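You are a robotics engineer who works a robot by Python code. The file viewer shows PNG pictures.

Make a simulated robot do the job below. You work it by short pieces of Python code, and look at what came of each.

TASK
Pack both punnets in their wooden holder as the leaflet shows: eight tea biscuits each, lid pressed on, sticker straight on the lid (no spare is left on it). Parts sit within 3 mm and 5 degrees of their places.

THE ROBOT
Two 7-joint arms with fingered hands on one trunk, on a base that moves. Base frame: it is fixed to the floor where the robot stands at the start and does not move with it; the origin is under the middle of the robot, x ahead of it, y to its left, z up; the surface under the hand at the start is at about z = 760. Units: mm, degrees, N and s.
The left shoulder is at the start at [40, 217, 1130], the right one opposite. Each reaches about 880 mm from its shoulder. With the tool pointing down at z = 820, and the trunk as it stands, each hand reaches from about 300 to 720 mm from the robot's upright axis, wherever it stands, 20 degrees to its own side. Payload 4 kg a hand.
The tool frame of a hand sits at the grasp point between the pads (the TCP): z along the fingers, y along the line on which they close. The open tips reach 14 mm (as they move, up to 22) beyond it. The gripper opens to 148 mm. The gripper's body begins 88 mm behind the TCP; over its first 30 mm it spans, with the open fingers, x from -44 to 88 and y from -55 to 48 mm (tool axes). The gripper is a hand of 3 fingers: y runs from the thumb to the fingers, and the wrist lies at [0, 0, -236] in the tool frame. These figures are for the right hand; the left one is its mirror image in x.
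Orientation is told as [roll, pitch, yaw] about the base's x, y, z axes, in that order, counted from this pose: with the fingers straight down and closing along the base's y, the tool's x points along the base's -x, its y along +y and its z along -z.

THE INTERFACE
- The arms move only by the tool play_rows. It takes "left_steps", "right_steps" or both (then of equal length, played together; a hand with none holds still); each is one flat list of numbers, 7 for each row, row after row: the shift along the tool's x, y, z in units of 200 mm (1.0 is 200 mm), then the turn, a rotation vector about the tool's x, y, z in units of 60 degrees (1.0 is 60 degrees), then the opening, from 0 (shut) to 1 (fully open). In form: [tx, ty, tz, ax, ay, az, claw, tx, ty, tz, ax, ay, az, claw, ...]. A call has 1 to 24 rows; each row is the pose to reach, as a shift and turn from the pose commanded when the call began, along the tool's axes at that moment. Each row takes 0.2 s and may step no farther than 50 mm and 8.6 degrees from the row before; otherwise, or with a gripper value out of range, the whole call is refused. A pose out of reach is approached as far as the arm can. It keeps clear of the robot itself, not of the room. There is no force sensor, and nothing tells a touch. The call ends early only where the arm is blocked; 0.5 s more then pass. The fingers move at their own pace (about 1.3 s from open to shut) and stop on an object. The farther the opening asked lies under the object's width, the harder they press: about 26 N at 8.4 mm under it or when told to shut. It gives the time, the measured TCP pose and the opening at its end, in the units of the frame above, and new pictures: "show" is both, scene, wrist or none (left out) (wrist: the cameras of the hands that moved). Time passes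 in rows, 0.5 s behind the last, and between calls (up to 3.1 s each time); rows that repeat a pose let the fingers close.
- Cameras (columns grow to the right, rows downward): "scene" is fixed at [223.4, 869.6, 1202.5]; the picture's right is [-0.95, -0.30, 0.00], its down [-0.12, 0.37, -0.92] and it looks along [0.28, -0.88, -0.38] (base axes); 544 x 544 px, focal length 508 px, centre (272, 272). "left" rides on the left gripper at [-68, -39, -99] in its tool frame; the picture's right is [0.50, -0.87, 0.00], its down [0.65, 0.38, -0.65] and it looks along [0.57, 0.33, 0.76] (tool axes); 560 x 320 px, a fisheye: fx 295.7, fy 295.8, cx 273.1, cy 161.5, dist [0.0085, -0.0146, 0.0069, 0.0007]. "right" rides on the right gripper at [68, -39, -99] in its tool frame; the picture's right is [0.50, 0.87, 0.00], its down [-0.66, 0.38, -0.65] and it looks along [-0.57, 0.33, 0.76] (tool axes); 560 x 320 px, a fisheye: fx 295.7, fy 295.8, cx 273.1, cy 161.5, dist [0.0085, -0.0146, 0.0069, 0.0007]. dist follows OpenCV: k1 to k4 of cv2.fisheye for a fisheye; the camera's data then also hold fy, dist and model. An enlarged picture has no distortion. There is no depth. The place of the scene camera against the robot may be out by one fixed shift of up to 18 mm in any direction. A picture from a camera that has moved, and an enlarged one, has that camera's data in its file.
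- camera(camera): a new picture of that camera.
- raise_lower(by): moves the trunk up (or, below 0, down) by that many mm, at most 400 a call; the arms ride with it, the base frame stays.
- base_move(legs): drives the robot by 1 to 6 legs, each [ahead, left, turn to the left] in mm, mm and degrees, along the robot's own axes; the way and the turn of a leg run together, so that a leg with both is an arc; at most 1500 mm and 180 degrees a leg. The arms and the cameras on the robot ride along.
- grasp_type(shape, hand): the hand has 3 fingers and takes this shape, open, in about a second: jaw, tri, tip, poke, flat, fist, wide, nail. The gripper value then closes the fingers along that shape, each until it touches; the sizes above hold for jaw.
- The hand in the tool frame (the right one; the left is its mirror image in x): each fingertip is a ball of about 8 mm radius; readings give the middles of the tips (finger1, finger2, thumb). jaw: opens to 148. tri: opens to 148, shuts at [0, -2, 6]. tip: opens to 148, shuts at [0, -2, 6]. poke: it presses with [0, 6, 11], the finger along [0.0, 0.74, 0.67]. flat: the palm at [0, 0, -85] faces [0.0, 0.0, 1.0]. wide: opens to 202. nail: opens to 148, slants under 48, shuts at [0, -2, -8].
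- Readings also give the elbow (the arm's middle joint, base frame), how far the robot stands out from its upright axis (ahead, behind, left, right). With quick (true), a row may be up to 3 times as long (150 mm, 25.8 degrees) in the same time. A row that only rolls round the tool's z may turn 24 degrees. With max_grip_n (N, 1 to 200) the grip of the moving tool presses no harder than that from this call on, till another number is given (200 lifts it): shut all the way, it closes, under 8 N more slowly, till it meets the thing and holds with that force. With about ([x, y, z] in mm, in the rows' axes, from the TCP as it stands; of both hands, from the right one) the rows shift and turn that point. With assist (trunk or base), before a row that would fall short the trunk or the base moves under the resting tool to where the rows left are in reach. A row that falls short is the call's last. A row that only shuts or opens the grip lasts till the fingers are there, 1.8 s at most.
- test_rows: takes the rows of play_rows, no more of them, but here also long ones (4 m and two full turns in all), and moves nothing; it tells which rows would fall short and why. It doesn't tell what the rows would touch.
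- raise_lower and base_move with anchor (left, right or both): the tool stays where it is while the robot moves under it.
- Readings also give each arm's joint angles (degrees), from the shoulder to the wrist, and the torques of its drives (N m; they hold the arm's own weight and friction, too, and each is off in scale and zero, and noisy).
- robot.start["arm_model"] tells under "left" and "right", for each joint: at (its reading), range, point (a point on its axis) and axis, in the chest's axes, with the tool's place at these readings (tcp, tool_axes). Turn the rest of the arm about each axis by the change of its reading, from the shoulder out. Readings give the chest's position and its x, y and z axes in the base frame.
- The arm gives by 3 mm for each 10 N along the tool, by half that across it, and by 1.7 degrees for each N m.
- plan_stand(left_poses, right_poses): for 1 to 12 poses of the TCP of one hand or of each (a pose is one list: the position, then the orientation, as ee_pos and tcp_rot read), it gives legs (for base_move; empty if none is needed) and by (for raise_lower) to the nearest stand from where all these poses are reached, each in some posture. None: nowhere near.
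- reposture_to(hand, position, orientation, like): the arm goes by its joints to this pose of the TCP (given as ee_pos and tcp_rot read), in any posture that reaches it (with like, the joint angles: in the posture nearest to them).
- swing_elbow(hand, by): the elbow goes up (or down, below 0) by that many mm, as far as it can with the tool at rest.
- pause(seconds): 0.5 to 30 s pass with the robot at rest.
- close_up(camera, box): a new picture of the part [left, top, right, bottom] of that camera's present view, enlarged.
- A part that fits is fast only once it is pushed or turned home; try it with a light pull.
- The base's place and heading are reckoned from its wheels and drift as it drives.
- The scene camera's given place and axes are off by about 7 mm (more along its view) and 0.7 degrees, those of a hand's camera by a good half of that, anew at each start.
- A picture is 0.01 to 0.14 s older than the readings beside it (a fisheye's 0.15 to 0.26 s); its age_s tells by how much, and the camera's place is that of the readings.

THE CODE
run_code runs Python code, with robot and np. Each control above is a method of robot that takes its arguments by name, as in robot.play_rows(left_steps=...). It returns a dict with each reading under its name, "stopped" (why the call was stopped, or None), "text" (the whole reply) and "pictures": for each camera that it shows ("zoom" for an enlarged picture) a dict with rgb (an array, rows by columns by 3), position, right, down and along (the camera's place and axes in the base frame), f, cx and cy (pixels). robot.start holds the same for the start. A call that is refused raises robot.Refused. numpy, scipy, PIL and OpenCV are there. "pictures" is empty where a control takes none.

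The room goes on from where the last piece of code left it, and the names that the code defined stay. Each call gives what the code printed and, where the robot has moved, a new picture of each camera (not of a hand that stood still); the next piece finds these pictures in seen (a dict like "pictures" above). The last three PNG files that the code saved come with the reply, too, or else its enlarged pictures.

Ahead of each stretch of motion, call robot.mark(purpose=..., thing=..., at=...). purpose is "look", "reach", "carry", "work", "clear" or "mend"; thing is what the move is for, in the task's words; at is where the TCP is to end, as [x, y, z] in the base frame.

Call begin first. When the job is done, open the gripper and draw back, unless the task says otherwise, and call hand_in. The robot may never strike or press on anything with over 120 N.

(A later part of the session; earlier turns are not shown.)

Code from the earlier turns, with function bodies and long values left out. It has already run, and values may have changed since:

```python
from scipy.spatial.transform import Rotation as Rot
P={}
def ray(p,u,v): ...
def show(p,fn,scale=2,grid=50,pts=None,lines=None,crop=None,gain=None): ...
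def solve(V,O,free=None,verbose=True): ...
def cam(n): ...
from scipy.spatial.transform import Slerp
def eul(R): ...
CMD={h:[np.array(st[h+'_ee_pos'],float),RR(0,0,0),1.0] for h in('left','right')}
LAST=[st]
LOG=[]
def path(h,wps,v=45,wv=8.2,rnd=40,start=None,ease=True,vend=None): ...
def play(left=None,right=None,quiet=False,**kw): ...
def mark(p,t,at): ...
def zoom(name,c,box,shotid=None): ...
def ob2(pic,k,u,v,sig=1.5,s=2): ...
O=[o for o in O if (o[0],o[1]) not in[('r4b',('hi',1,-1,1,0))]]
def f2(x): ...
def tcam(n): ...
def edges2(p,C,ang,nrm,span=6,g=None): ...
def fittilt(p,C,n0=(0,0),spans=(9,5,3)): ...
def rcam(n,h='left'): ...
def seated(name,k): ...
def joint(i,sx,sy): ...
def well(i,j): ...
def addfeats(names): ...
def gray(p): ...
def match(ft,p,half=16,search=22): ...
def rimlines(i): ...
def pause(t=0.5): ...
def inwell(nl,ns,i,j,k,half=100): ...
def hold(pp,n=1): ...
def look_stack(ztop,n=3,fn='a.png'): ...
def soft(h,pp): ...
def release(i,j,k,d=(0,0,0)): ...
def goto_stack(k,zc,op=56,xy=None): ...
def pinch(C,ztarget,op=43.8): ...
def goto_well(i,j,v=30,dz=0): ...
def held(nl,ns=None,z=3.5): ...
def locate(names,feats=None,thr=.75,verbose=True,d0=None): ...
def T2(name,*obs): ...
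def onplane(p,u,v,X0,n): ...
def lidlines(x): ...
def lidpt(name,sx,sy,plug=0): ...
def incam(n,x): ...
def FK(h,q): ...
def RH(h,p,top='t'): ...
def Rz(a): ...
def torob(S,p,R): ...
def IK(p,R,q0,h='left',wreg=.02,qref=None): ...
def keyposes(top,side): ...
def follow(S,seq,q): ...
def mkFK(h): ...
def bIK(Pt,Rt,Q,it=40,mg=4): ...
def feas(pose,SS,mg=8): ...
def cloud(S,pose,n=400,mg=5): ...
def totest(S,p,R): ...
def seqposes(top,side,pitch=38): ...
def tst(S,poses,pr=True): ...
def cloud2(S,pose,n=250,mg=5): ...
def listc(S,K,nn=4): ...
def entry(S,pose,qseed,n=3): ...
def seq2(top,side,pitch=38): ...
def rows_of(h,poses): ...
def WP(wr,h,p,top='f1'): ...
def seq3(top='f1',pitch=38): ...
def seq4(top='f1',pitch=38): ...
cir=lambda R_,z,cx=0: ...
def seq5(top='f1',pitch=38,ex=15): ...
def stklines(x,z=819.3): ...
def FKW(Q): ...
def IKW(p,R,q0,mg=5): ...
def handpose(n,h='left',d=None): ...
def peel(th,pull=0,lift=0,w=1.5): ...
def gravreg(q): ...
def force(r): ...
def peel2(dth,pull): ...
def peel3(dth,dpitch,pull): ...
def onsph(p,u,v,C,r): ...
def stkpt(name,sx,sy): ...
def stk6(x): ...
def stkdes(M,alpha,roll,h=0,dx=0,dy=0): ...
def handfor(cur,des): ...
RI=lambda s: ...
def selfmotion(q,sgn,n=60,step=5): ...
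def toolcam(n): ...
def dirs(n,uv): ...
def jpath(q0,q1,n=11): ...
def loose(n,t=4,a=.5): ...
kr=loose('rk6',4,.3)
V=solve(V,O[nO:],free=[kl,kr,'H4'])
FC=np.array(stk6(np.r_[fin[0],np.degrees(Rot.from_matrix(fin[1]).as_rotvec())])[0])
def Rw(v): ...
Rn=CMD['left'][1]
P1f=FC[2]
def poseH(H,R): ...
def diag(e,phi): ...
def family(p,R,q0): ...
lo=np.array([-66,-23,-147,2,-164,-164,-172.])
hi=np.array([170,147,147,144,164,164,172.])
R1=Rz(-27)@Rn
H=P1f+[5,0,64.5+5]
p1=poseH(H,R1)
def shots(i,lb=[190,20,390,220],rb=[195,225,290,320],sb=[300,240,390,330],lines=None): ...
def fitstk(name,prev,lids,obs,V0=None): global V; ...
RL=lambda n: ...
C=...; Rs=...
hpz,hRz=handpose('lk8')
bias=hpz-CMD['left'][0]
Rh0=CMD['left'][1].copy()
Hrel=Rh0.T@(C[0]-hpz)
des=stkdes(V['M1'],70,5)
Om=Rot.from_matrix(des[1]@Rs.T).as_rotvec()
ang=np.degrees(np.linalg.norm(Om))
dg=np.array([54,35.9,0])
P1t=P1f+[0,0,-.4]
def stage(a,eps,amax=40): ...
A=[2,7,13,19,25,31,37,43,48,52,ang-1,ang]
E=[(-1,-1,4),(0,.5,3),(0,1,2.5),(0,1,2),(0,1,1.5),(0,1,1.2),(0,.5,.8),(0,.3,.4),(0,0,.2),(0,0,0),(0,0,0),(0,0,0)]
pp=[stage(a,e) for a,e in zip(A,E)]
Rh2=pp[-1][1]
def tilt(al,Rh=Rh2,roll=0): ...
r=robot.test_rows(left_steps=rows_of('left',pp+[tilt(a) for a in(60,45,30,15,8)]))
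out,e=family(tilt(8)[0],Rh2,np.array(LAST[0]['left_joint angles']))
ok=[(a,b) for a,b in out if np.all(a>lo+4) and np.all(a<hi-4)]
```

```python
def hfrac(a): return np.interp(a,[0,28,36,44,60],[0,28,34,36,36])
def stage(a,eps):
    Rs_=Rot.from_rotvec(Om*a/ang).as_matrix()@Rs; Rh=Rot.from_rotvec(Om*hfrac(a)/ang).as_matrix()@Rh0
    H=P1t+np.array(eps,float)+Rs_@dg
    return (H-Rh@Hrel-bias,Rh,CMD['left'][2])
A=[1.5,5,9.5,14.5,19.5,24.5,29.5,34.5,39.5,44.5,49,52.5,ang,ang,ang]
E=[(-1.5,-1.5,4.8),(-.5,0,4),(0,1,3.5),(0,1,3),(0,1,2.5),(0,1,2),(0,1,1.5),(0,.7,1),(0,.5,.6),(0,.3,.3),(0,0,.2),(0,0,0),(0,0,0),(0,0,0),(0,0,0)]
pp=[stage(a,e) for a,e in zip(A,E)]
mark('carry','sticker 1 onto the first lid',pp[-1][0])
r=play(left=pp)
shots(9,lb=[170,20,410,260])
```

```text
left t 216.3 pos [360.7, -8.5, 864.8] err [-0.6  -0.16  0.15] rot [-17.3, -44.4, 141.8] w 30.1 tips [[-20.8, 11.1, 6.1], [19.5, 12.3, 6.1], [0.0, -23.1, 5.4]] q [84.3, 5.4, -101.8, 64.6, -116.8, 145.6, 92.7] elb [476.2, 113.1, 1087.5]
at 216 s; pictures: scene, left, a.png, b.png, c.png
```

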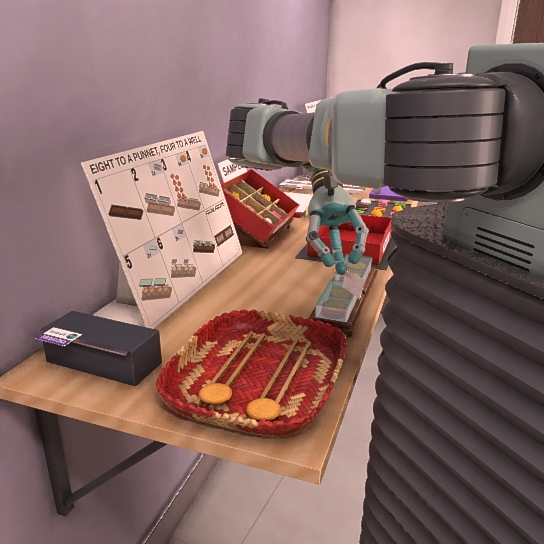

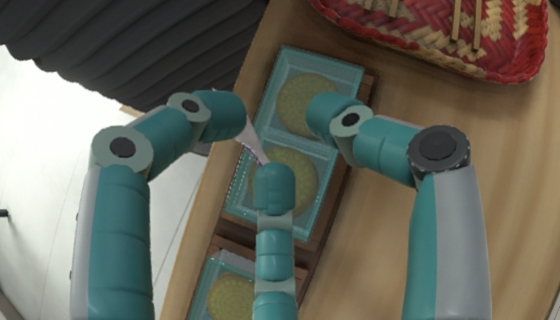

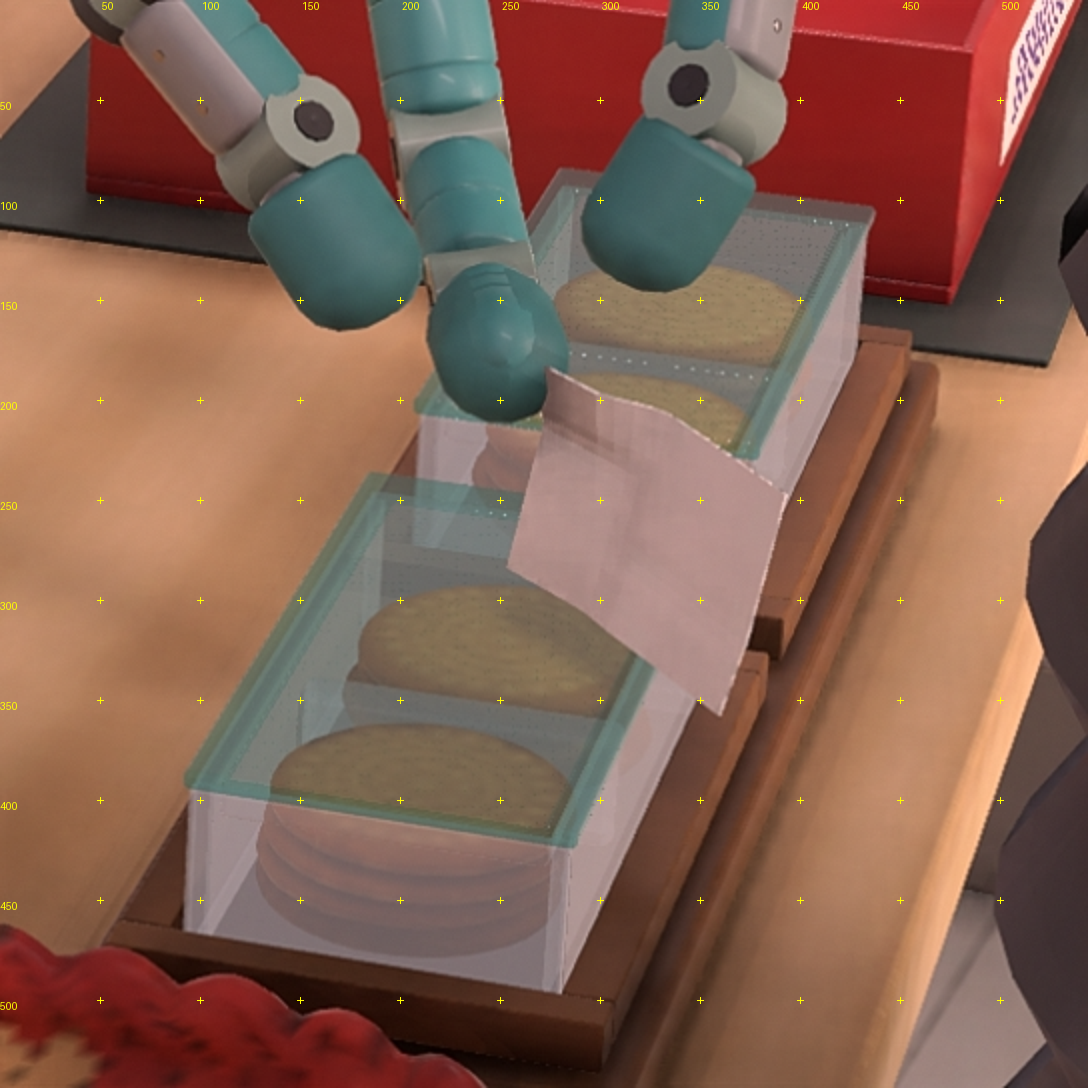

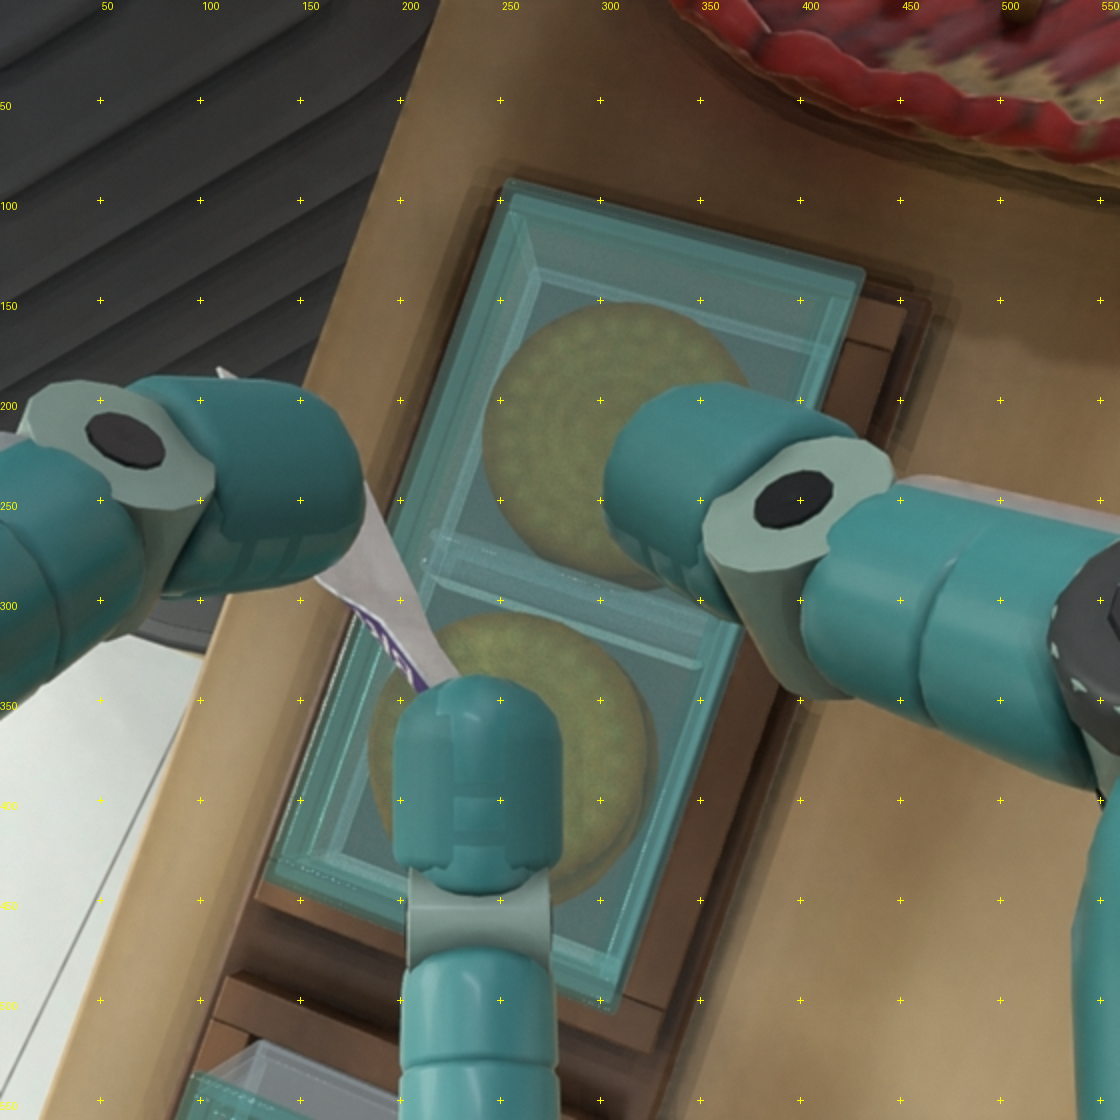

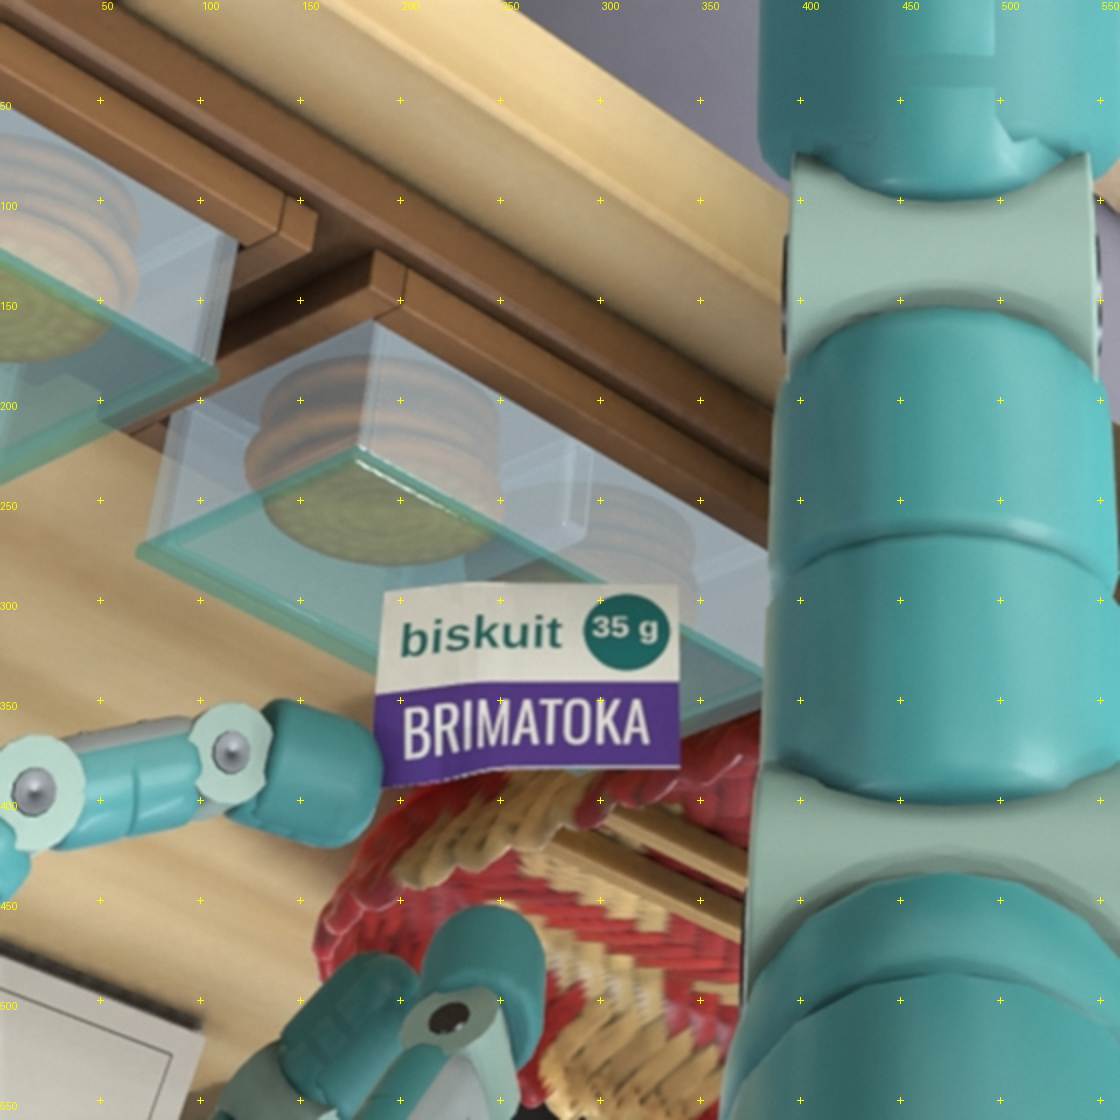

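```python
V['n_'+P['rk9']['shot']]=V['n_'+P['rk8']['shot']].copy()
nO=len(O)
for pic,nm,sx,sy,u,v in RL('rk9')+[('lk9','M1',-1,1,506,179),('lk9','M1',1,1,865,270),('lk9','M1',1,-1,612,1012),('lk9','M1',-1,-1,264,877),('lk9','M2',-1,1,193,1074)]: ob2(pic,lidpt(nm,sx,sy),u,v,1.2)
k1,k2=loose('rk9',4,.3),loose('lk9',4,.3); V=solve(V,O[nO:],free=[k1,k2])
def T2(*a): 
    A=np.zeros((3,3));b=np.zeros(3);rs=[]
    for n,u,v in a:
        c=cam(n); d=ray(c,u/2,v/2); d=d[1] if isinstance(d,tuple) else d; d=np.ravel(d)/np.linalg.norm(d); M=np.eye(3)-np.outer(d,d); A+=M;b+=M@c['position']; rs.append((M,c['position']))
    x=np.linalg.solve(A,b); return x,[round(float(np.linalg.norm(M@(x-o))),1) for M,o in rs]
print('H ',T2(('sk9',550,368),('rk9',381,789)))
print('P2',T2(('sk9',508,568),('rk9',385,592)))
print('P1',T2(('sk9',720,715),('rk9',679,585)))
print('Q ',T2(('sk9',788,495),('rk9',680,768)))
print('Q ',T2(('sk9',788,495),('rk9',680,768),('lk9',218,369)))
print('P1',T2(('sk9',720,715),('rk9',679,585),('lk9',218,369)))
hpz,hRz=handpose('lk9'); print('true hand',hpz,eul(hRz),'bias',hpz-CMD['left'][0],'H',hpz+hRz@Hrel)
```

```text
cost 4.06097394922495 8
n_tr216.3 [ 1.68  1.7   1.83 -0.    0.07 -0.07] +- [2.23 2.27 3.56 0.23 0.24 0.26]
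n_tl216.3 [-0.47 -5.89 -0.04  0.05  0.01  0.13] +- [0.93 0.98 0.46 0.28 0.28 0.14]
H  (array([350.77, -13.36, 842.73]), [0.8, 0.8])
P2 (array([355.23, -15.31, 807.4 ]), [0.4, 0.4])
P1 (array([316.06,  21.11, 804.62]), [0.1, 0.1])
Q  (array([309.51,  17.91, 840.2 ]), [0.5, 0.5])
Q  (array([309.71,  17.5 , 839.98]), [0.6, 0.7, 0.6])
P1 (array([308.44,  21.08, 809.6 ]), [8.6, 5.9, 12.1])
true hand [358.6   -6.78 863.58] [-17.21 -44.78 141.59] bias [-2.7   1.56 -1.07] H [352.35 -14.05 842.92]
at 216 s; pictures: none, as the robot has not moved
```

```python
def frame(H,Q,P1,P2):
    H,Q,P1,P2=map(np.array,(H,Q,P1,P2)); x=P2-P1+H-Q; y=H-P2+Q-P1; U,_,W=np.linalg.svd(np.stack([x/np.linalg.norm(x),y/np.linalg.norm(y),np.cross(x,y)/np.linalg.norm(np.cross(x,y))],1)); return U@W
Hm=np.array([351.3,-13.6,842.8]); Rs=frame(Hm,[309.6,17.7,840.1],[316.06,21.1,804.6],[355.2,-15.3,807.4]); print(Rs.round(2))
Rh0=CMD['left'][1].copy(); Hcmd=Rh0.T@(Hm-CMD['left'][0])
des=stkdes(V['M1'],60,-1,h=2.5); Om=Rot.from_matrix(des[1]@Rs.T).as_rotvec(); ang=np.degrees(np.linalg.norm(Om)); print(ang,Om/np.linalg.norm(Om))
Hd=des[0]+des[1]@dg/2; print(Hd)
Ryaw=Rz(-48)
def st(f,up):
    Rr=Rot.from_rotvec(Om*f).as_matrix(); Rh=Rr@Rh0; H=Hm+(Hd-Hm)*f+[0,0,up]
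    cs=[H-(Rr@Rs)@np.array(c) for c in([54,35.9,0],[0,35.9,0])]
    return (H-Rh@Hcmd,Rh,CMD['left'][2]),cs
F=[.02,.1,.21,.33,.45,.57,.69,.8,.9,.97,1,1,1]; U=[3,6,7,7,7,6.5,5.5,4,2.5,1,0,0,0]
pp=[]
for f,u in zip(F,U):
    x,cs=st(f,u); pp.append(x); print(x[0].round(1),x[1][:,2].round(2),cs[0].round(1),cs[1].round(1))
r=robot.test_rows(left_steps=rows_of('left',pp)); print(r['text'])
```

```text
[[ 0.76 -0.13 -0.63]
 [-0.64 -0.04 -0.77]
 [ 0.07  0.99 -0.11]]
63.18211535143132 [-0.17  0.58 -0.8 ]
[355.88 -19.15 837.97]
[361.8  -8.5 867.4] [-0.34  0.65 -0.68] [314.9  22.8 806.5] [355.5 -12.6 810.1]
[363.6  -9.4 869.4] [-0.32  0.66 -0.67] [316.   24.3 810.3] [354.2 -13.8 812.5]
[365.9 -10.9 868.9] [-0.31  0.68 -0.67] [317.7  26.4 812.4] [352.1 -15.2 812.9]
[368.3 -12.6 867.1] [-0.28  0.7  -0.66] [320.1  28.5 813.5] [349.9 -16.6 812.4]
[370.5 -14.6 865.2] [-0.26  0.71 -0.65] [322.8  30.4 814.3] [347.6 -17.6 812.2]
[372.4 -16.8 862.8] [-0.23  0.72 -0.65] [325.9  32.1 814.4] [345.3 -18.3 811.7]
[374.1 -19.1 859.8] [-0.21  0.73 -0.65] [329.3  33.5 813.7] [343.1 -18.7 811. ]
[375.3 -21.4 856.4] [-0.18  0.74 -0.65] [332.7  34.5 812.2] [341.1 -18.8 809.8]
[376.2 -23.5 853.2] [-0.16  0.74 -0.66] [335.9  35.2 810.6] [339.5 -18.6 808.8]
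[376.7 -25.  850.5] [-0.14  0.74 -0.66] [338.2  35.6 808.8] [338.4 -18.4 807.7]
[376.9 -25.7 849. ] [-0.13  0.74 -0.66] [339.2  35.7 807.7] [337.9 -18.3 806.9]
[376.9 -25.7 849. ] [-0.13  0.74 -0.66] [339.2  35.7 807.7] [337.9 -18.3 806.9]
[376.9 -25.7 849. ] [-0.13  0.74 -0.66] [339.2  35.7 807.7] [337.9 -18.3 806.9]
every row is in reach
left fingertips at the last pose, as now bent (base frame): [[375.0, -6.0, 862.0], [357.0, -32.0, 837.0], [396.0, -26.0, 835.0]]
at 216 s; pictures: scene
```

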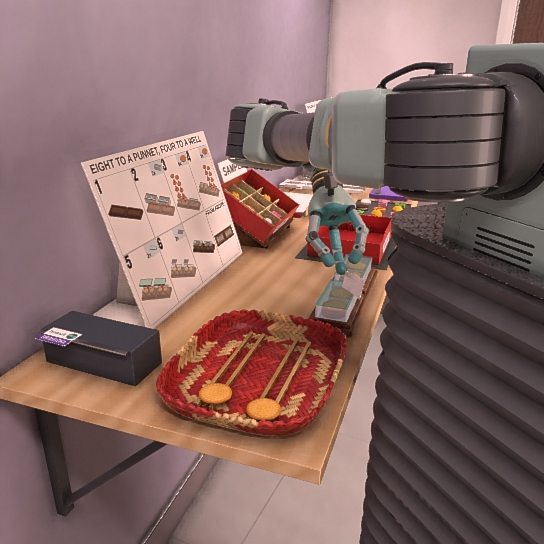

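```python
mark('mend','sticker 1, turning it in line with the first lid',pp[-1][0])
r=play(left=pp)
shots(10,lb=[170,20,410,260])
```

```text
left t 219.8 pos [376.8, -26.3, 849.3] err [-0.11 -0.63  0.34] rot [31.9, -38.9, 55.2] w 31.4 tips [[-20.8, 11.1, 6.1], [19.8, 11.8, 5.0], [0.0, -23.1, 5.4]] q [89.8, -7.3, -123.1, 52.2, -109.6, 143.1, 18.7] elb [417.1, 62.0, 1115.2]
at 220 s; pictures: scene, left, a.png, b.png, c.png
```

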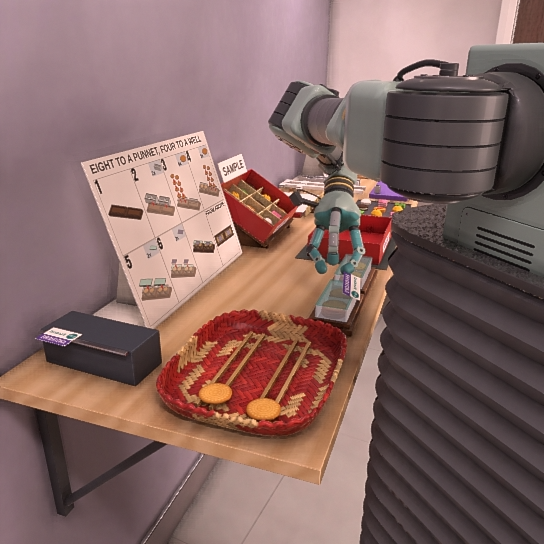

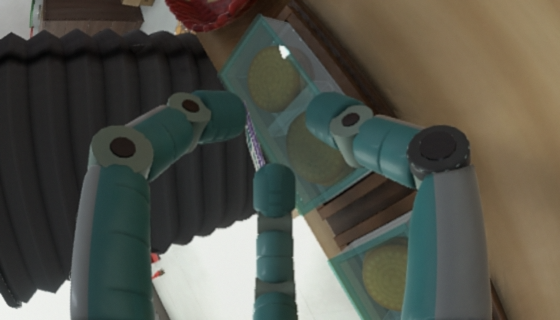

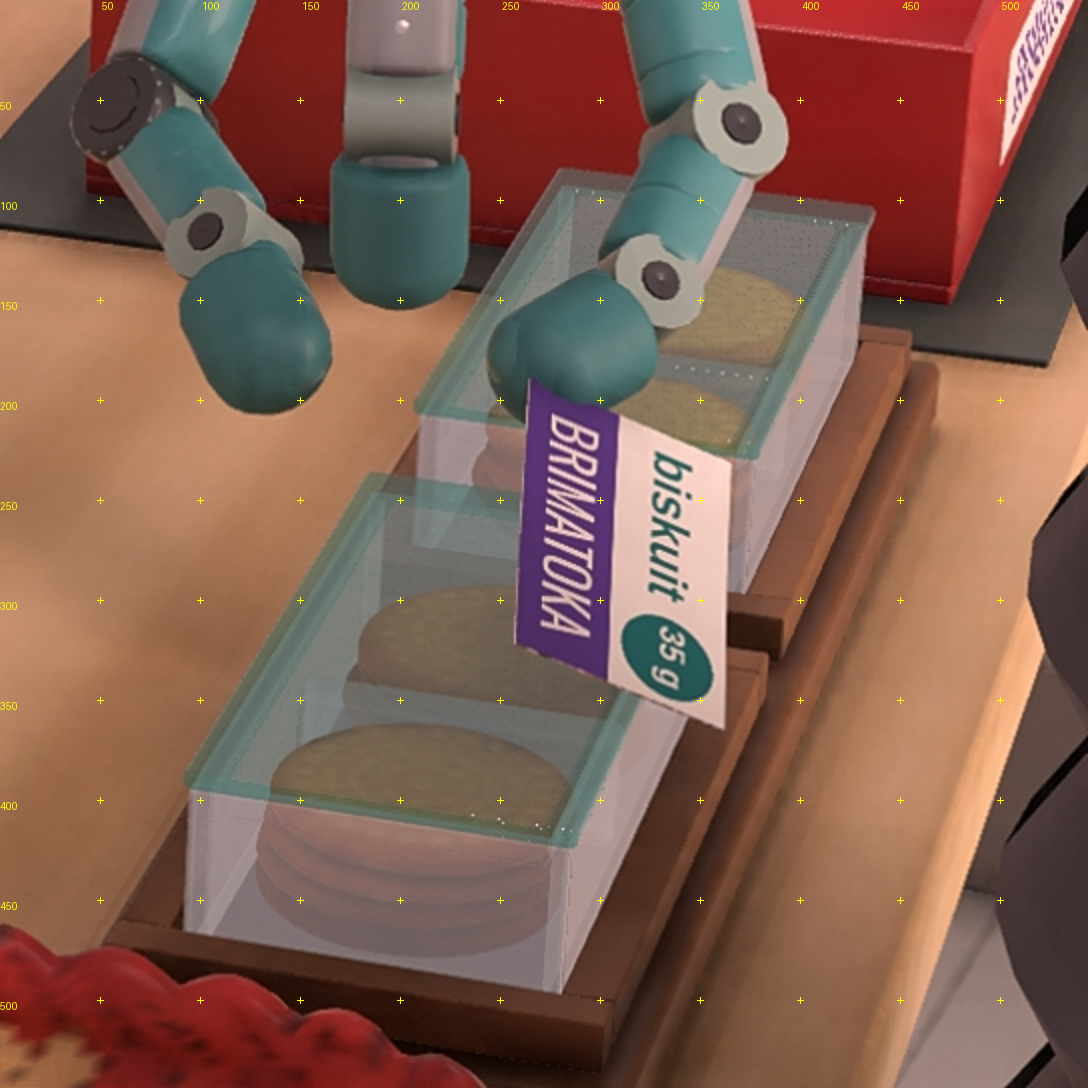

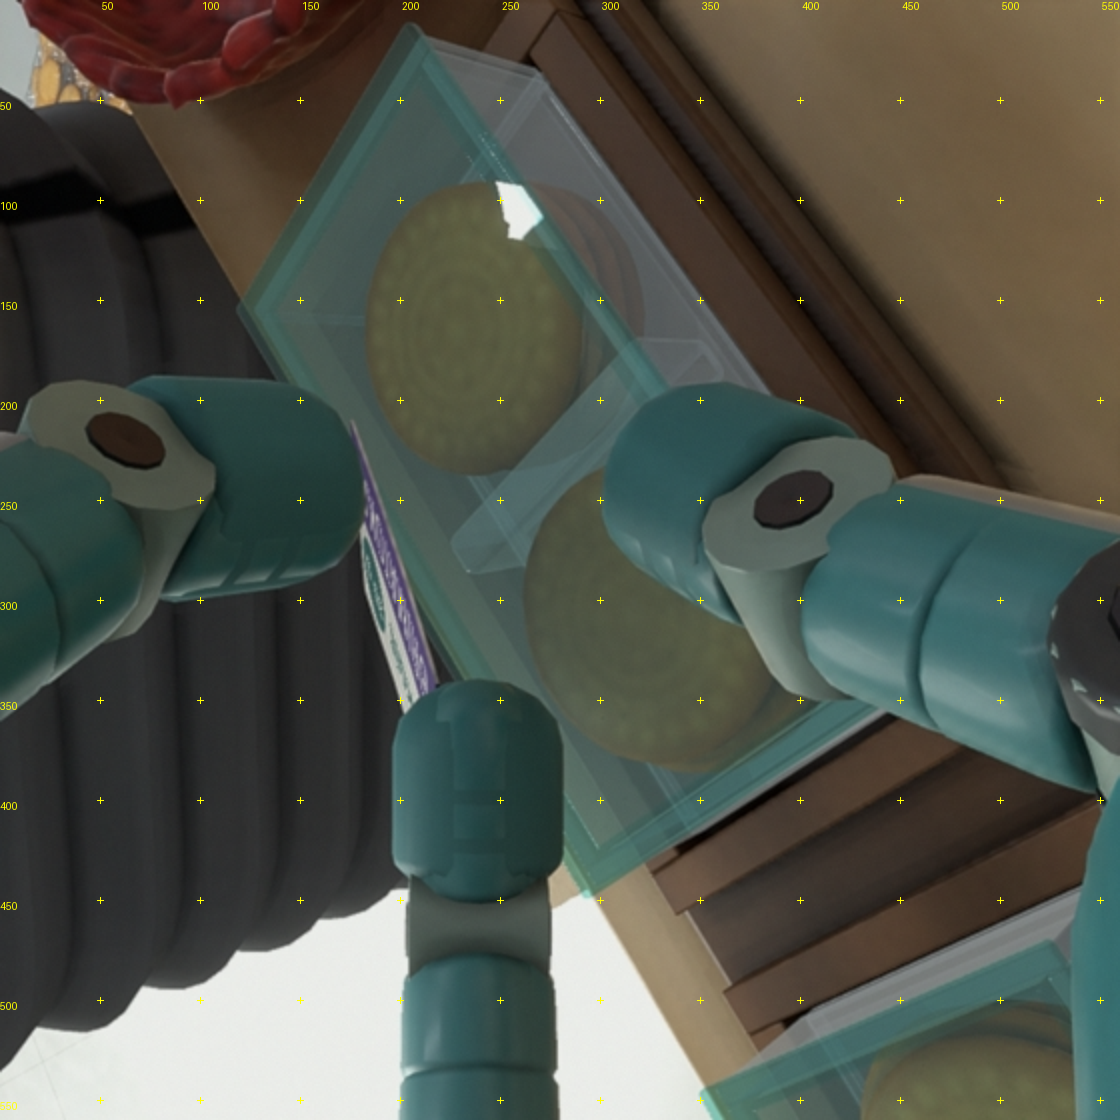

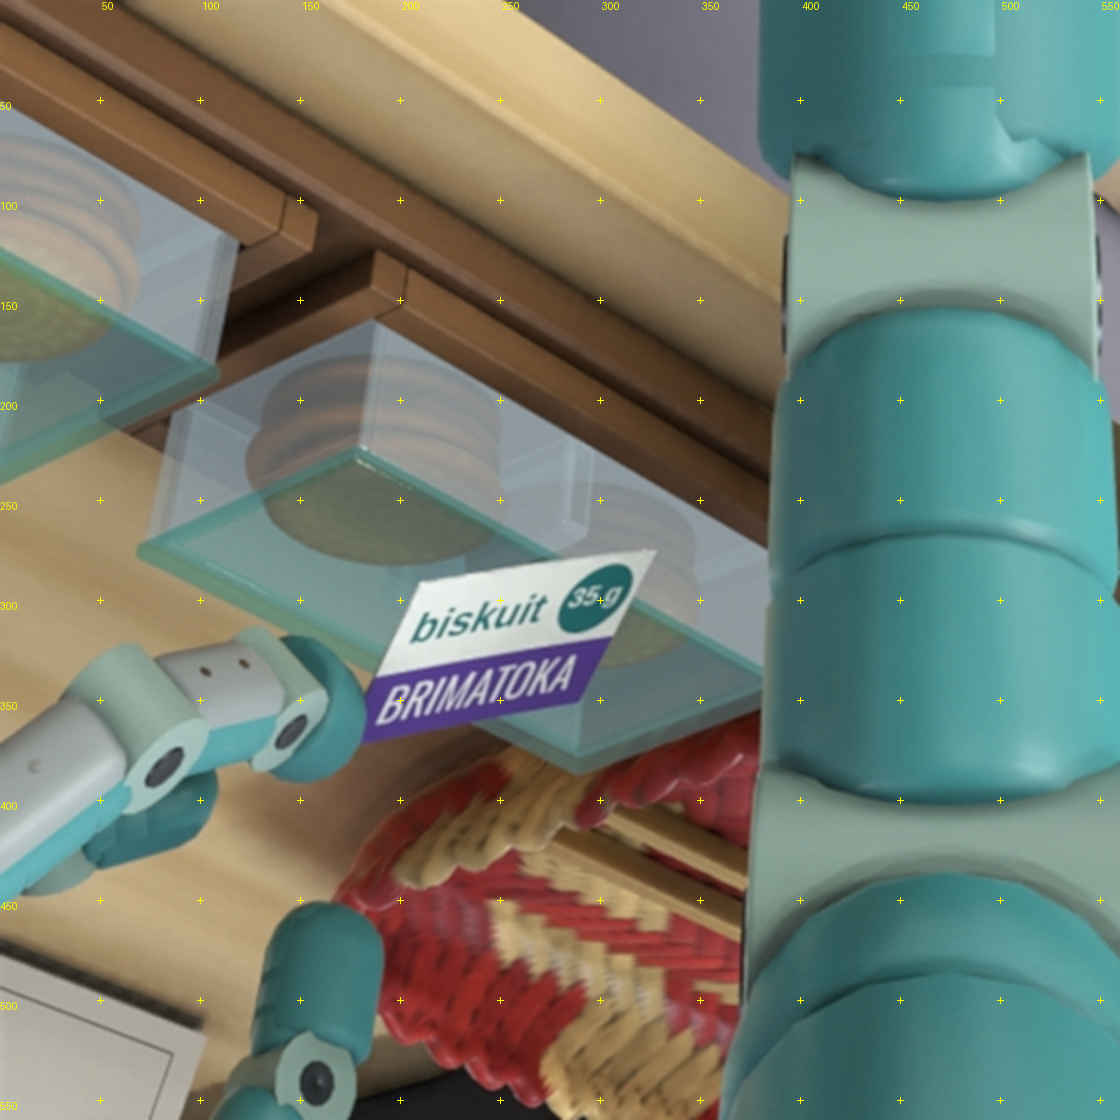

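```python
V['n_'+P['rk10']['shot']]=V['n_'+P['rk9']['shot']].copy()
C,Rs=fitstk('H6','H5',RL('rk10')+[('lk10','M1',-1,1,237,311),('lk10','M1',1,1,410,24),('lk10','M1',-1,-1,587,897),('lk10','M2',-1,1,701,1090)],
 [('sk10',1,1,530,379,2),('sk10',-1,1,515,643,1),('sk10',-1,-1,724,728,1),('sk10',1,-1,731,462,1),('rk10',-1,-1,657,550,1),('rk10',1,-1,420,583,1),('rk10',-1,1,578,702,1),('lk10',-1,1,352,421,1)])
print('P2',T2(('sk10',731,462),('rk10',420,583)))
print('P1',T2(('sk10',724,728),('rk10',657,550)))
print('Q ',T2(('sk10',515,643),('rk10',578,702),('lk10',352,421)))
hpz,hRz=handpose('lk10'); print('true hand',hpz,eul(hRz),'bias',hpz-CMD['left'][0],'H',hpz+hRz@Hrel); print('corners in tool', ((C-hpz)@hRz).round(1))
for r_,c_ in LOG[-4:]: print(r_['t'],r_['left_joint torques'],r_['left_fingertips'])
```

```text
cost 6.287758052290755 15
n_tr219.8 [ 1.95  1.8   0.38  0.16 -0.02 -0.37] +- [2.18 2.07 2.58 0.22 0.22 0.23]
n_tl219.8 [-4.32 -3.14  2.4   0.04  0.1   0.22] +- [0.91 0.98 0.51 0.28 0.28 0.14]
H6 [335.29  -2.86 818.39   5.55 -38.29 -71.29] +- [0.16 0.3  0.19 0.42 0.61 0.33]
[[354.7 -20.9 837.1]
 [346.1  27.5 814.7]
 [315.9  15.2 799.7]
 [324.5 -33.2 822.1]]
[[ 0.16  0.84 -0.52]
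 [-0.9   0.34  0.28]
 [ 0.42  0.42  0.81]]
edge heading -79.96422998575879 normal heading 151.2995311774036 alpha 36.13566856199227
P2 (array([324.43, -33.32, 822.13]), [0.1, 0.1])
P1 (array([316.  ,  15.13, 799.67]), [0.1, 0.1])
Q  (array([346.09,  27.53, 814.68]), [0.2, 0.2, 0.1])
true hand [374.6  -24.3  849.18] [ 32.27 -39.03  54.94] bias [-2.31  1.36  0.21] H [354.71 -22.04 838.3 ]
corners in tool [[14.3 13.4 13.1]
 [ 1.5 21.8 64.8]
 [32.3 39.7 69.5]
 [45.1 31.3 17.8]
 [14.3 13.4 13.1]]
211.0 [18.16, 1.24, 3.82, 1.3, 0.33, 0.06, -0.06] [[-20.8, 11.1, 6.1], [19.5, 12.3, 6.1], [0.0, -23.1, 5.4]]
213.2 [20.62, 0.76, 4.12, 1.18, 0.29, 0.24, -0.02] [[-20.8, 11.1, 6.1], [19.5, 12.3, 6.1], [0.0, -23.1, 5.4]]
216.3 [24.68, -0.86, 4.01, 0.21, 0.45, 0.55, 0.01] [[-20.8, 11.1, 6.1], [19.5, 12.3, 6.1], [0.0, -23.1, 5.4]]
219.8 [24.73, -0.01, 3.0, -1.1, 0.24, 0.44, 0.02] [[-20.8, 11.1, 6.1], [19.8, 11.8, 5.0], [0.0, -23.1, 5.4]]
at 220 s; pictures: none, as the robot has not moved
```

```python
Rh0=CMD['left'][1].copy(); Hcmd=Rh0.T@(C[0]-CMD['left'][0]); print(Hcmd)
ax=np.array([-.56,-.6,0]); ax/=np.linalg.norm(ax)
Rh3=Rz(-10)@Rw(24*ax)@Rh0; print(Rh3[:,2],eul(Rh3))
s3=Slerp([0,1],Rot.from_matrix([Rh0,Rh3]))
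pH=lambda H,R:(np.array(H,float)-R@Hcmd,R,None)
pp=path('left',[pH((355,-18,857),s3(.5).as_matrix()),pH((351,0,874),s3(.9).as_matrix()),pH((346,25,873),Rh3)],v=11,wv=5,rnd=12)
pp=hold(pp,1); print(len(pp))
fin_=[(pH(diag(e,-57.2),Rh3)[0],Rh3,pp[-1][2]) for e in(60,40,20,4)]
r=robot.test_rows(left_steps=rows_of('left',pp+fin_)); print(r['text'])
```

```text
[14.23 15.82 14.32]
[ 0.19  0.49 -0.85] [  3.75 -31.78  61.86]
10
every row is in reach
left fingertips at the last pose, as now bent (base frame): [[391.0, 1.0, 834.0], [373.0, -29.0, 814.0], [413.0, -29.0, 822.0]]
at 220 s; pictures: scene
```

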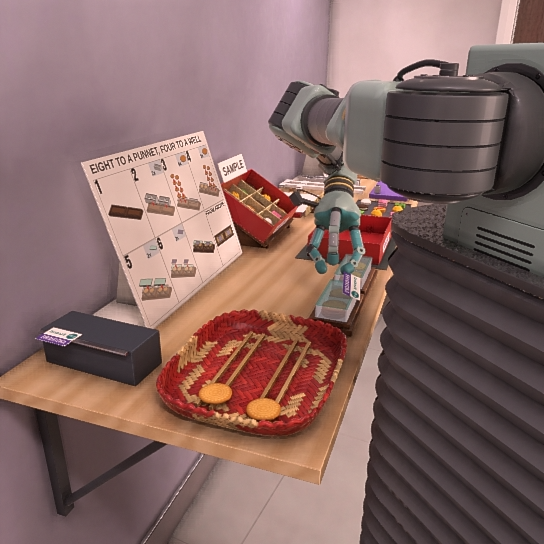

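```python
mark('mend','sticker 1, lifting its end back over the first lid',pp[-1][0])
r=play(left=pp)
shots(11,lb=[170,20,410,260])
```

```text
left t 221.9 pos [362.8, 21.4, 892.0] err [-0.36 -0.23  0.24] rot [4.1, -31.9, 61.6] w 31.4 tips [[-20.8, 11.1, 6.1], [19.8, 11.8, 5.0], [0.0, -23.1, 5.4]] q [96.2, 7.3, -105.2, 99.1, -121.1, 131.3, 59.8] elb [484.0, 121.3, 1161.0]
at 222 s; pictures: scene, left, a.png, b.png, c.png
```

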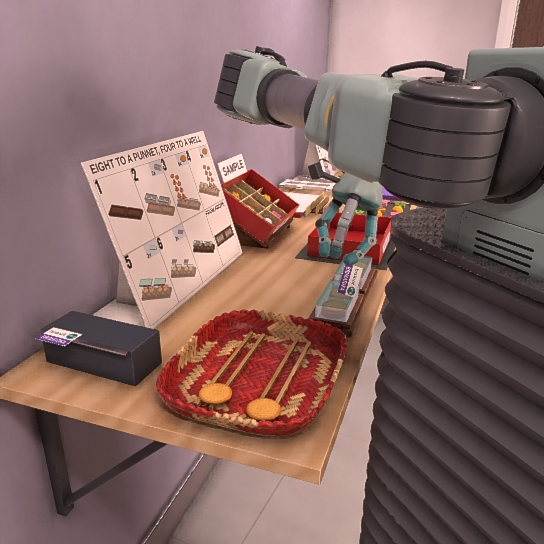

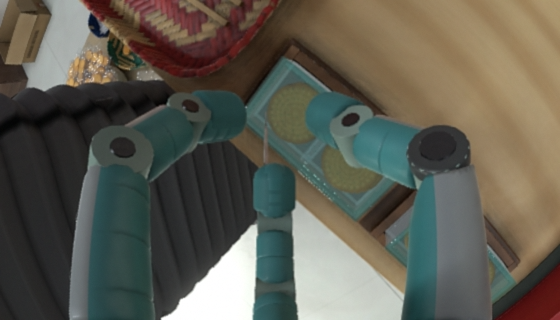

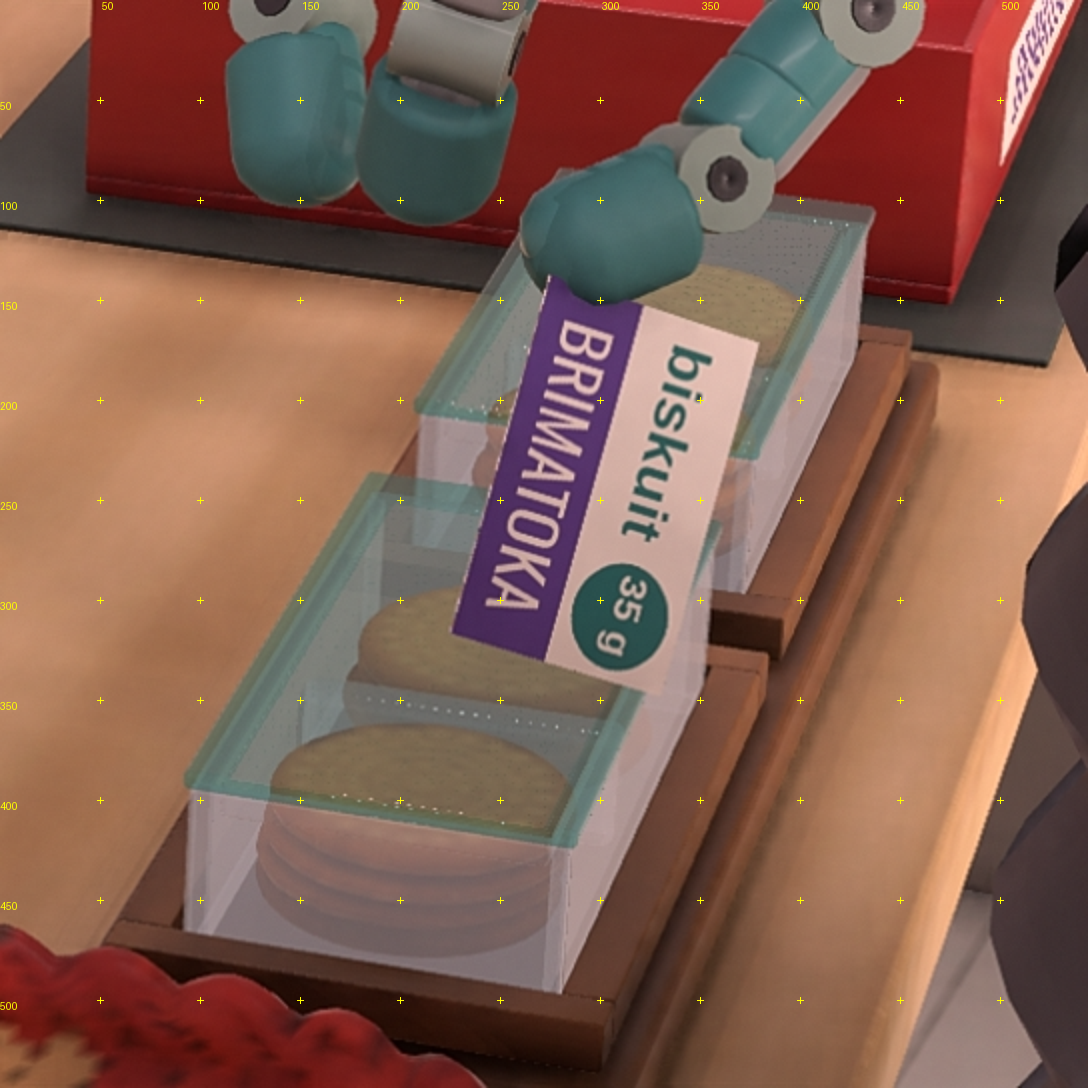

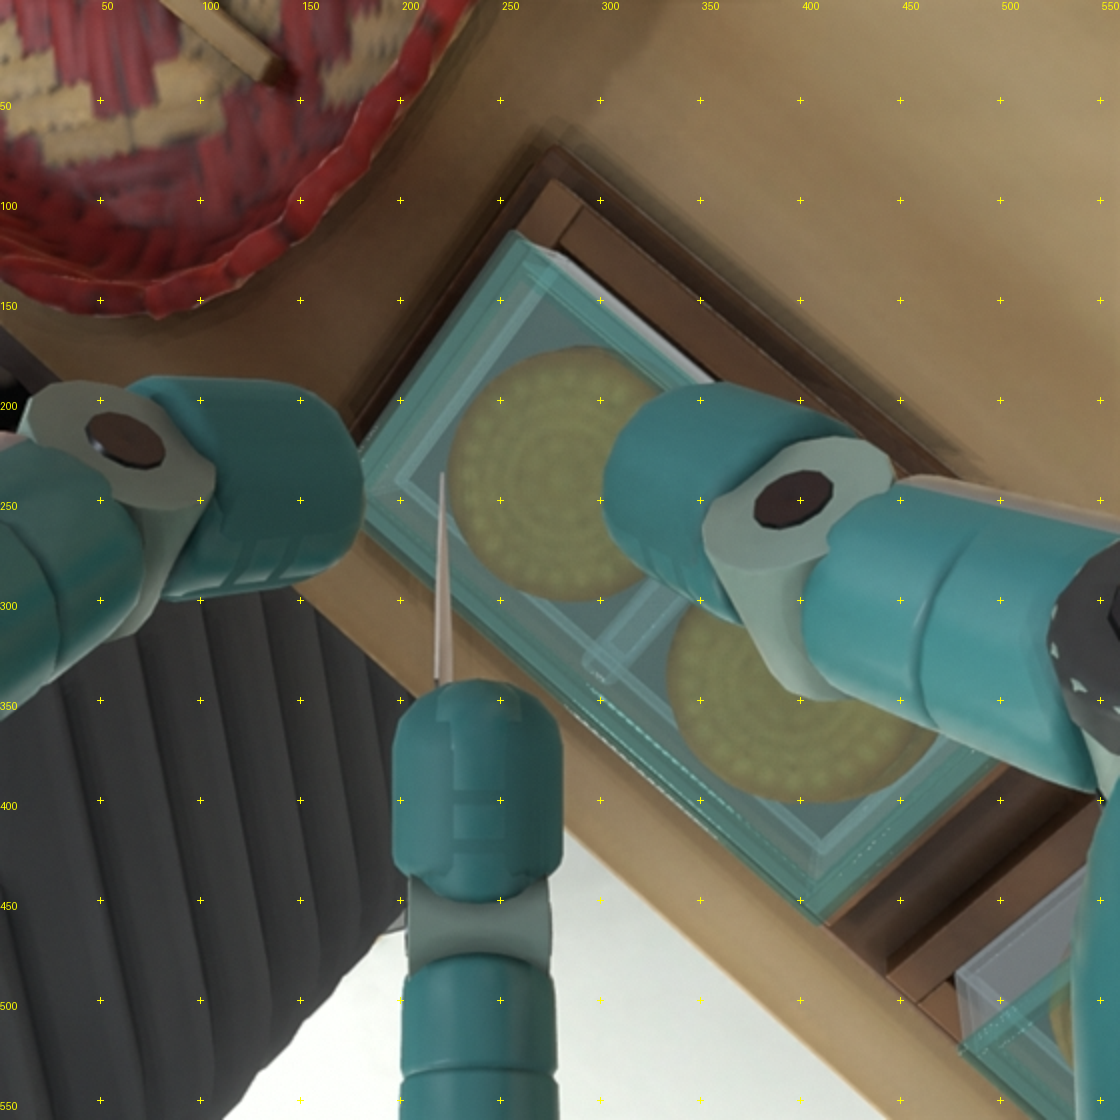

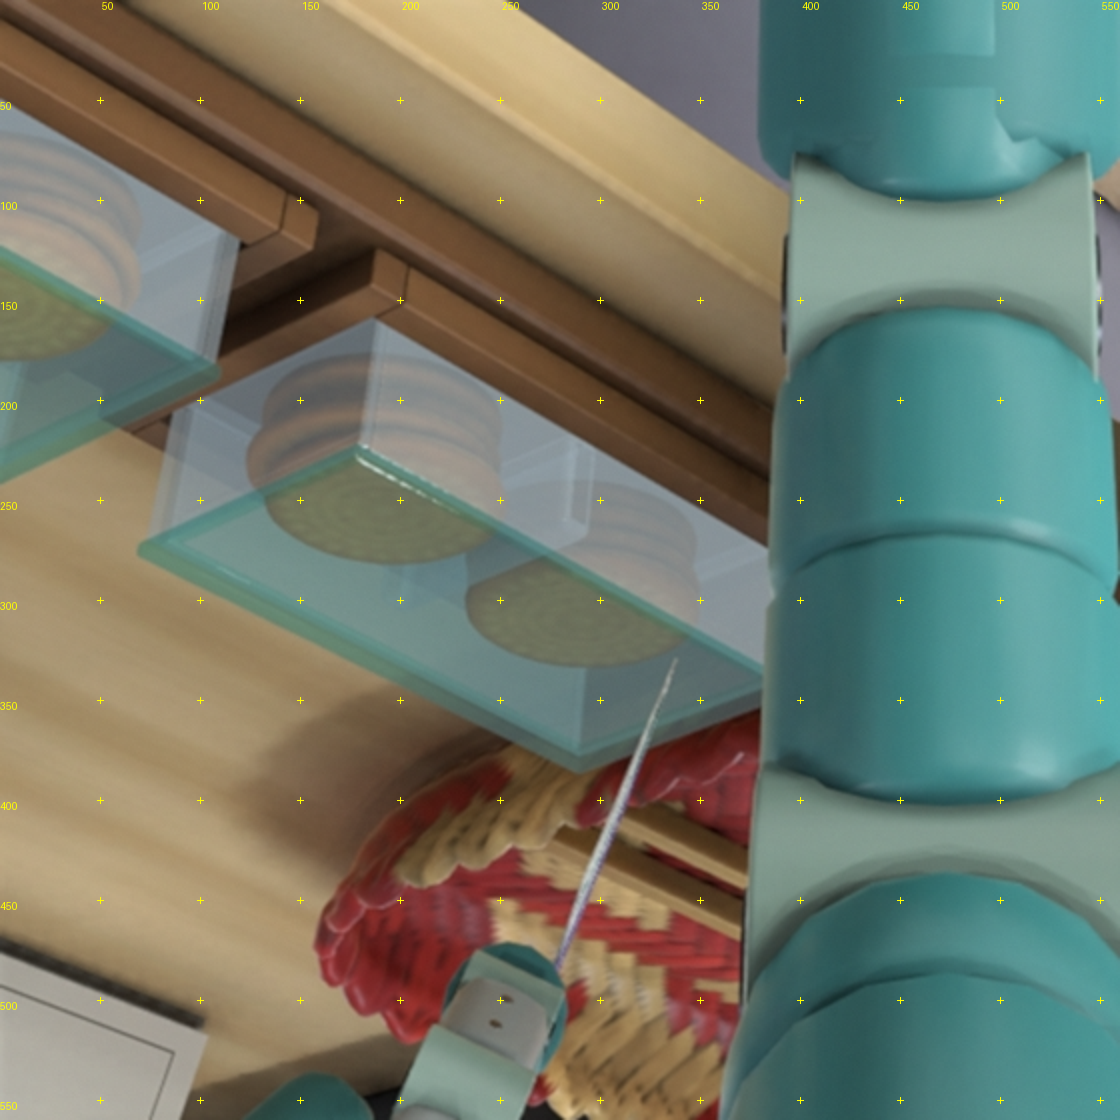

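```python
V['n_'+P['rk11']['shot']]=V['n_'+P['rk9']['shot']].copy()
Rg=Rh3@Rh0.T@Rs; g=np.r_[np.array([346,25,873])-Rg@dg/2,np.degrees(Rot.from_matrix(Rg).as_rotvec())]
C,Rs=fitstk('H7','H6',[('rk11','M1',1,-1,137,551),('rk11','M1',-1,-1,357,454),('rk11','M2',-1,1,221,375),('rk11','M1',1,1,578,772),('lk11','M1',1,1,514,230),('lk11','M1',-1,-1,817,925),('lk11','M2',-1,1,960,1053)],
 [('sk11',1,1,549,274,2),('sk11',-1,1,451,633,1),('sk11',-1,-1,661,694,1),('sk11',1,-1,759,343,1),('rk11',-1,-1,676,658,1),('lk11',-1,1,442,472,1)],V0=g)
hpz,hRz=handpose('lk11'); print('true hand',hpz,eul(hRz),'bias',hpz-CMD['left'][0],'H',hpz+hRz@Hrel); print('corners in tool', ((C-hpz)@hRz).round(1))
d=C[0]-C[2]; print('elev',np.degrees(np.arcsin(d[2]/np.linalg.norm(d))),'az',np.degrees(np.arctan2(d[1],d[0])))
```

```text
cost 9.321330495363057 13
n_tr221.9 [ 2.77  0.85  0.52  0.09 -0.14 -0.44] +- [2.2  1.83 2.79 0.19 0.23 0.24]
n_tl221.9 [-0.34  0.35  0.73 -0.04 -0.02  0.03] +- [1.06 1.08 0.73 0.28 0.29 0.16]
H7 [334.48  27.01 841.42 -18.99 -74.86 -63.34] +- [0.19 0.6  0.29 1.   1.09 0.81]
  big ('rk11', ('fn', <function stkpt.<locals>.f at 0x7f5fca3b0680>, 'H7', (-1, -1))) [ 1.57 -2.64]
[[345.2  23.4 871.8]
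 [352.2  48.1 824.3]
 [323.8  30.6 811. ]
 [316.8   5.9 858.5]]
[[-0.13  0.79 -0.6 ]
 [-0.46  0.49  0.74]
 [ 0.88  0.37  0.3 ]]
edge heading -105.76233210660152 normal heading 128.7440414892466 alpha 72.56715912748464
true hand [361.11  19.92 891.03] [  4.49 -32.06  61.53] bias [-2.05 -1.71 -0.73] H [345.27  20.98 874.69]
corners in tool [[14.1 14.5 15.1]
 [18.  15.9 68.9]
 [49.6 32.9 66.1]
 [45.6 31.4 12.3]
 [14.1 14.5 15.1]]
elev 69.56664949485801 az -18.6979536584137
at 222 s; pictures: none, as the robot has not moved
```

```python
Rh0=CMD['left'][1].copy(); Hcmd=Rh0.T@(C[0]-CMD['left'][0]); print(Hcmd); Rs7=Rs.copy(); H7=C[0].copy()
flat=Rz(V['M1'][5])@np.array([[0,1,0],[-1,0,0],[0,0,1.]]); Qf=FC[1]
def ramp(E): return flat@Rot.from_euler('y',-E,degrees=True).as_matrix()     # +x end raised
def Hramp(E,dy=0,dz=0): return Qf+[0,dy,dz-.3]+ramp(E)@[54,0,0]
RA=Rw([0,-3,0])@ramp(66)@Rs7.T@Rh0     # 3 deg extra against in-plane creep
print('rot',np.degrees(Rot.from_matrix(RA@Rh0.T).magnitude()),RA[:,2],ramp(66)[:,1], (RA@Rh0.T@Rs7)[:,1])
RA=Rw([0,3,0])@ramp(66)@Rs7.T@Rh0
print('rot',np.degrees(Rot.from_matrix(RA@Rh0.T).magnitude()),RA[:,2], (RA@Rh0.T@Rs7)[:,1])
tips=np.array(LAST[0]['left_fingertips'])
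for b in(0,15,30,36):
    R_=Rw([-b,0,0])@RA; print(b,R_[:,2].round(2),[(R_@(t-Hcmd)).round(0) for t in tips])
```

```text
[16.4  15.75 14.38]
rot 36.638949875487064 [ 0.13  0.4  -0.91] [ 1.   -0.01  0.  ] [ 1.   -0.01  0.05]
rot 40.159839292885295 [ 0.04  0.4  -0.91] [ 1.   -0.01 -0.05]
0 [ 0.04  0.4  -0.91] [array([35.,  8., 14.]), array([-2., -8.,  6.]), array([ 32., -29.,  -2.])]
15 [ 0.04  0.15 -0.99] [array([35., 11., 11.]), array([-2., -6.,  8.]), array([ 32., -29.,   6.])]
30 [ 0.04 -0.11 -0.99] [array([35., 13.,  8.]), array([-2., -4., 10.]), array([ 32., -26.,  13.])]
36 [ 0.04 -0.21 -0.98] [array([35., 14.,  7.]), array([-2., -3., 10.]), array([ 32., -25.,  16.])]
at 222 s; pictures: none, as the robot has not moved
```

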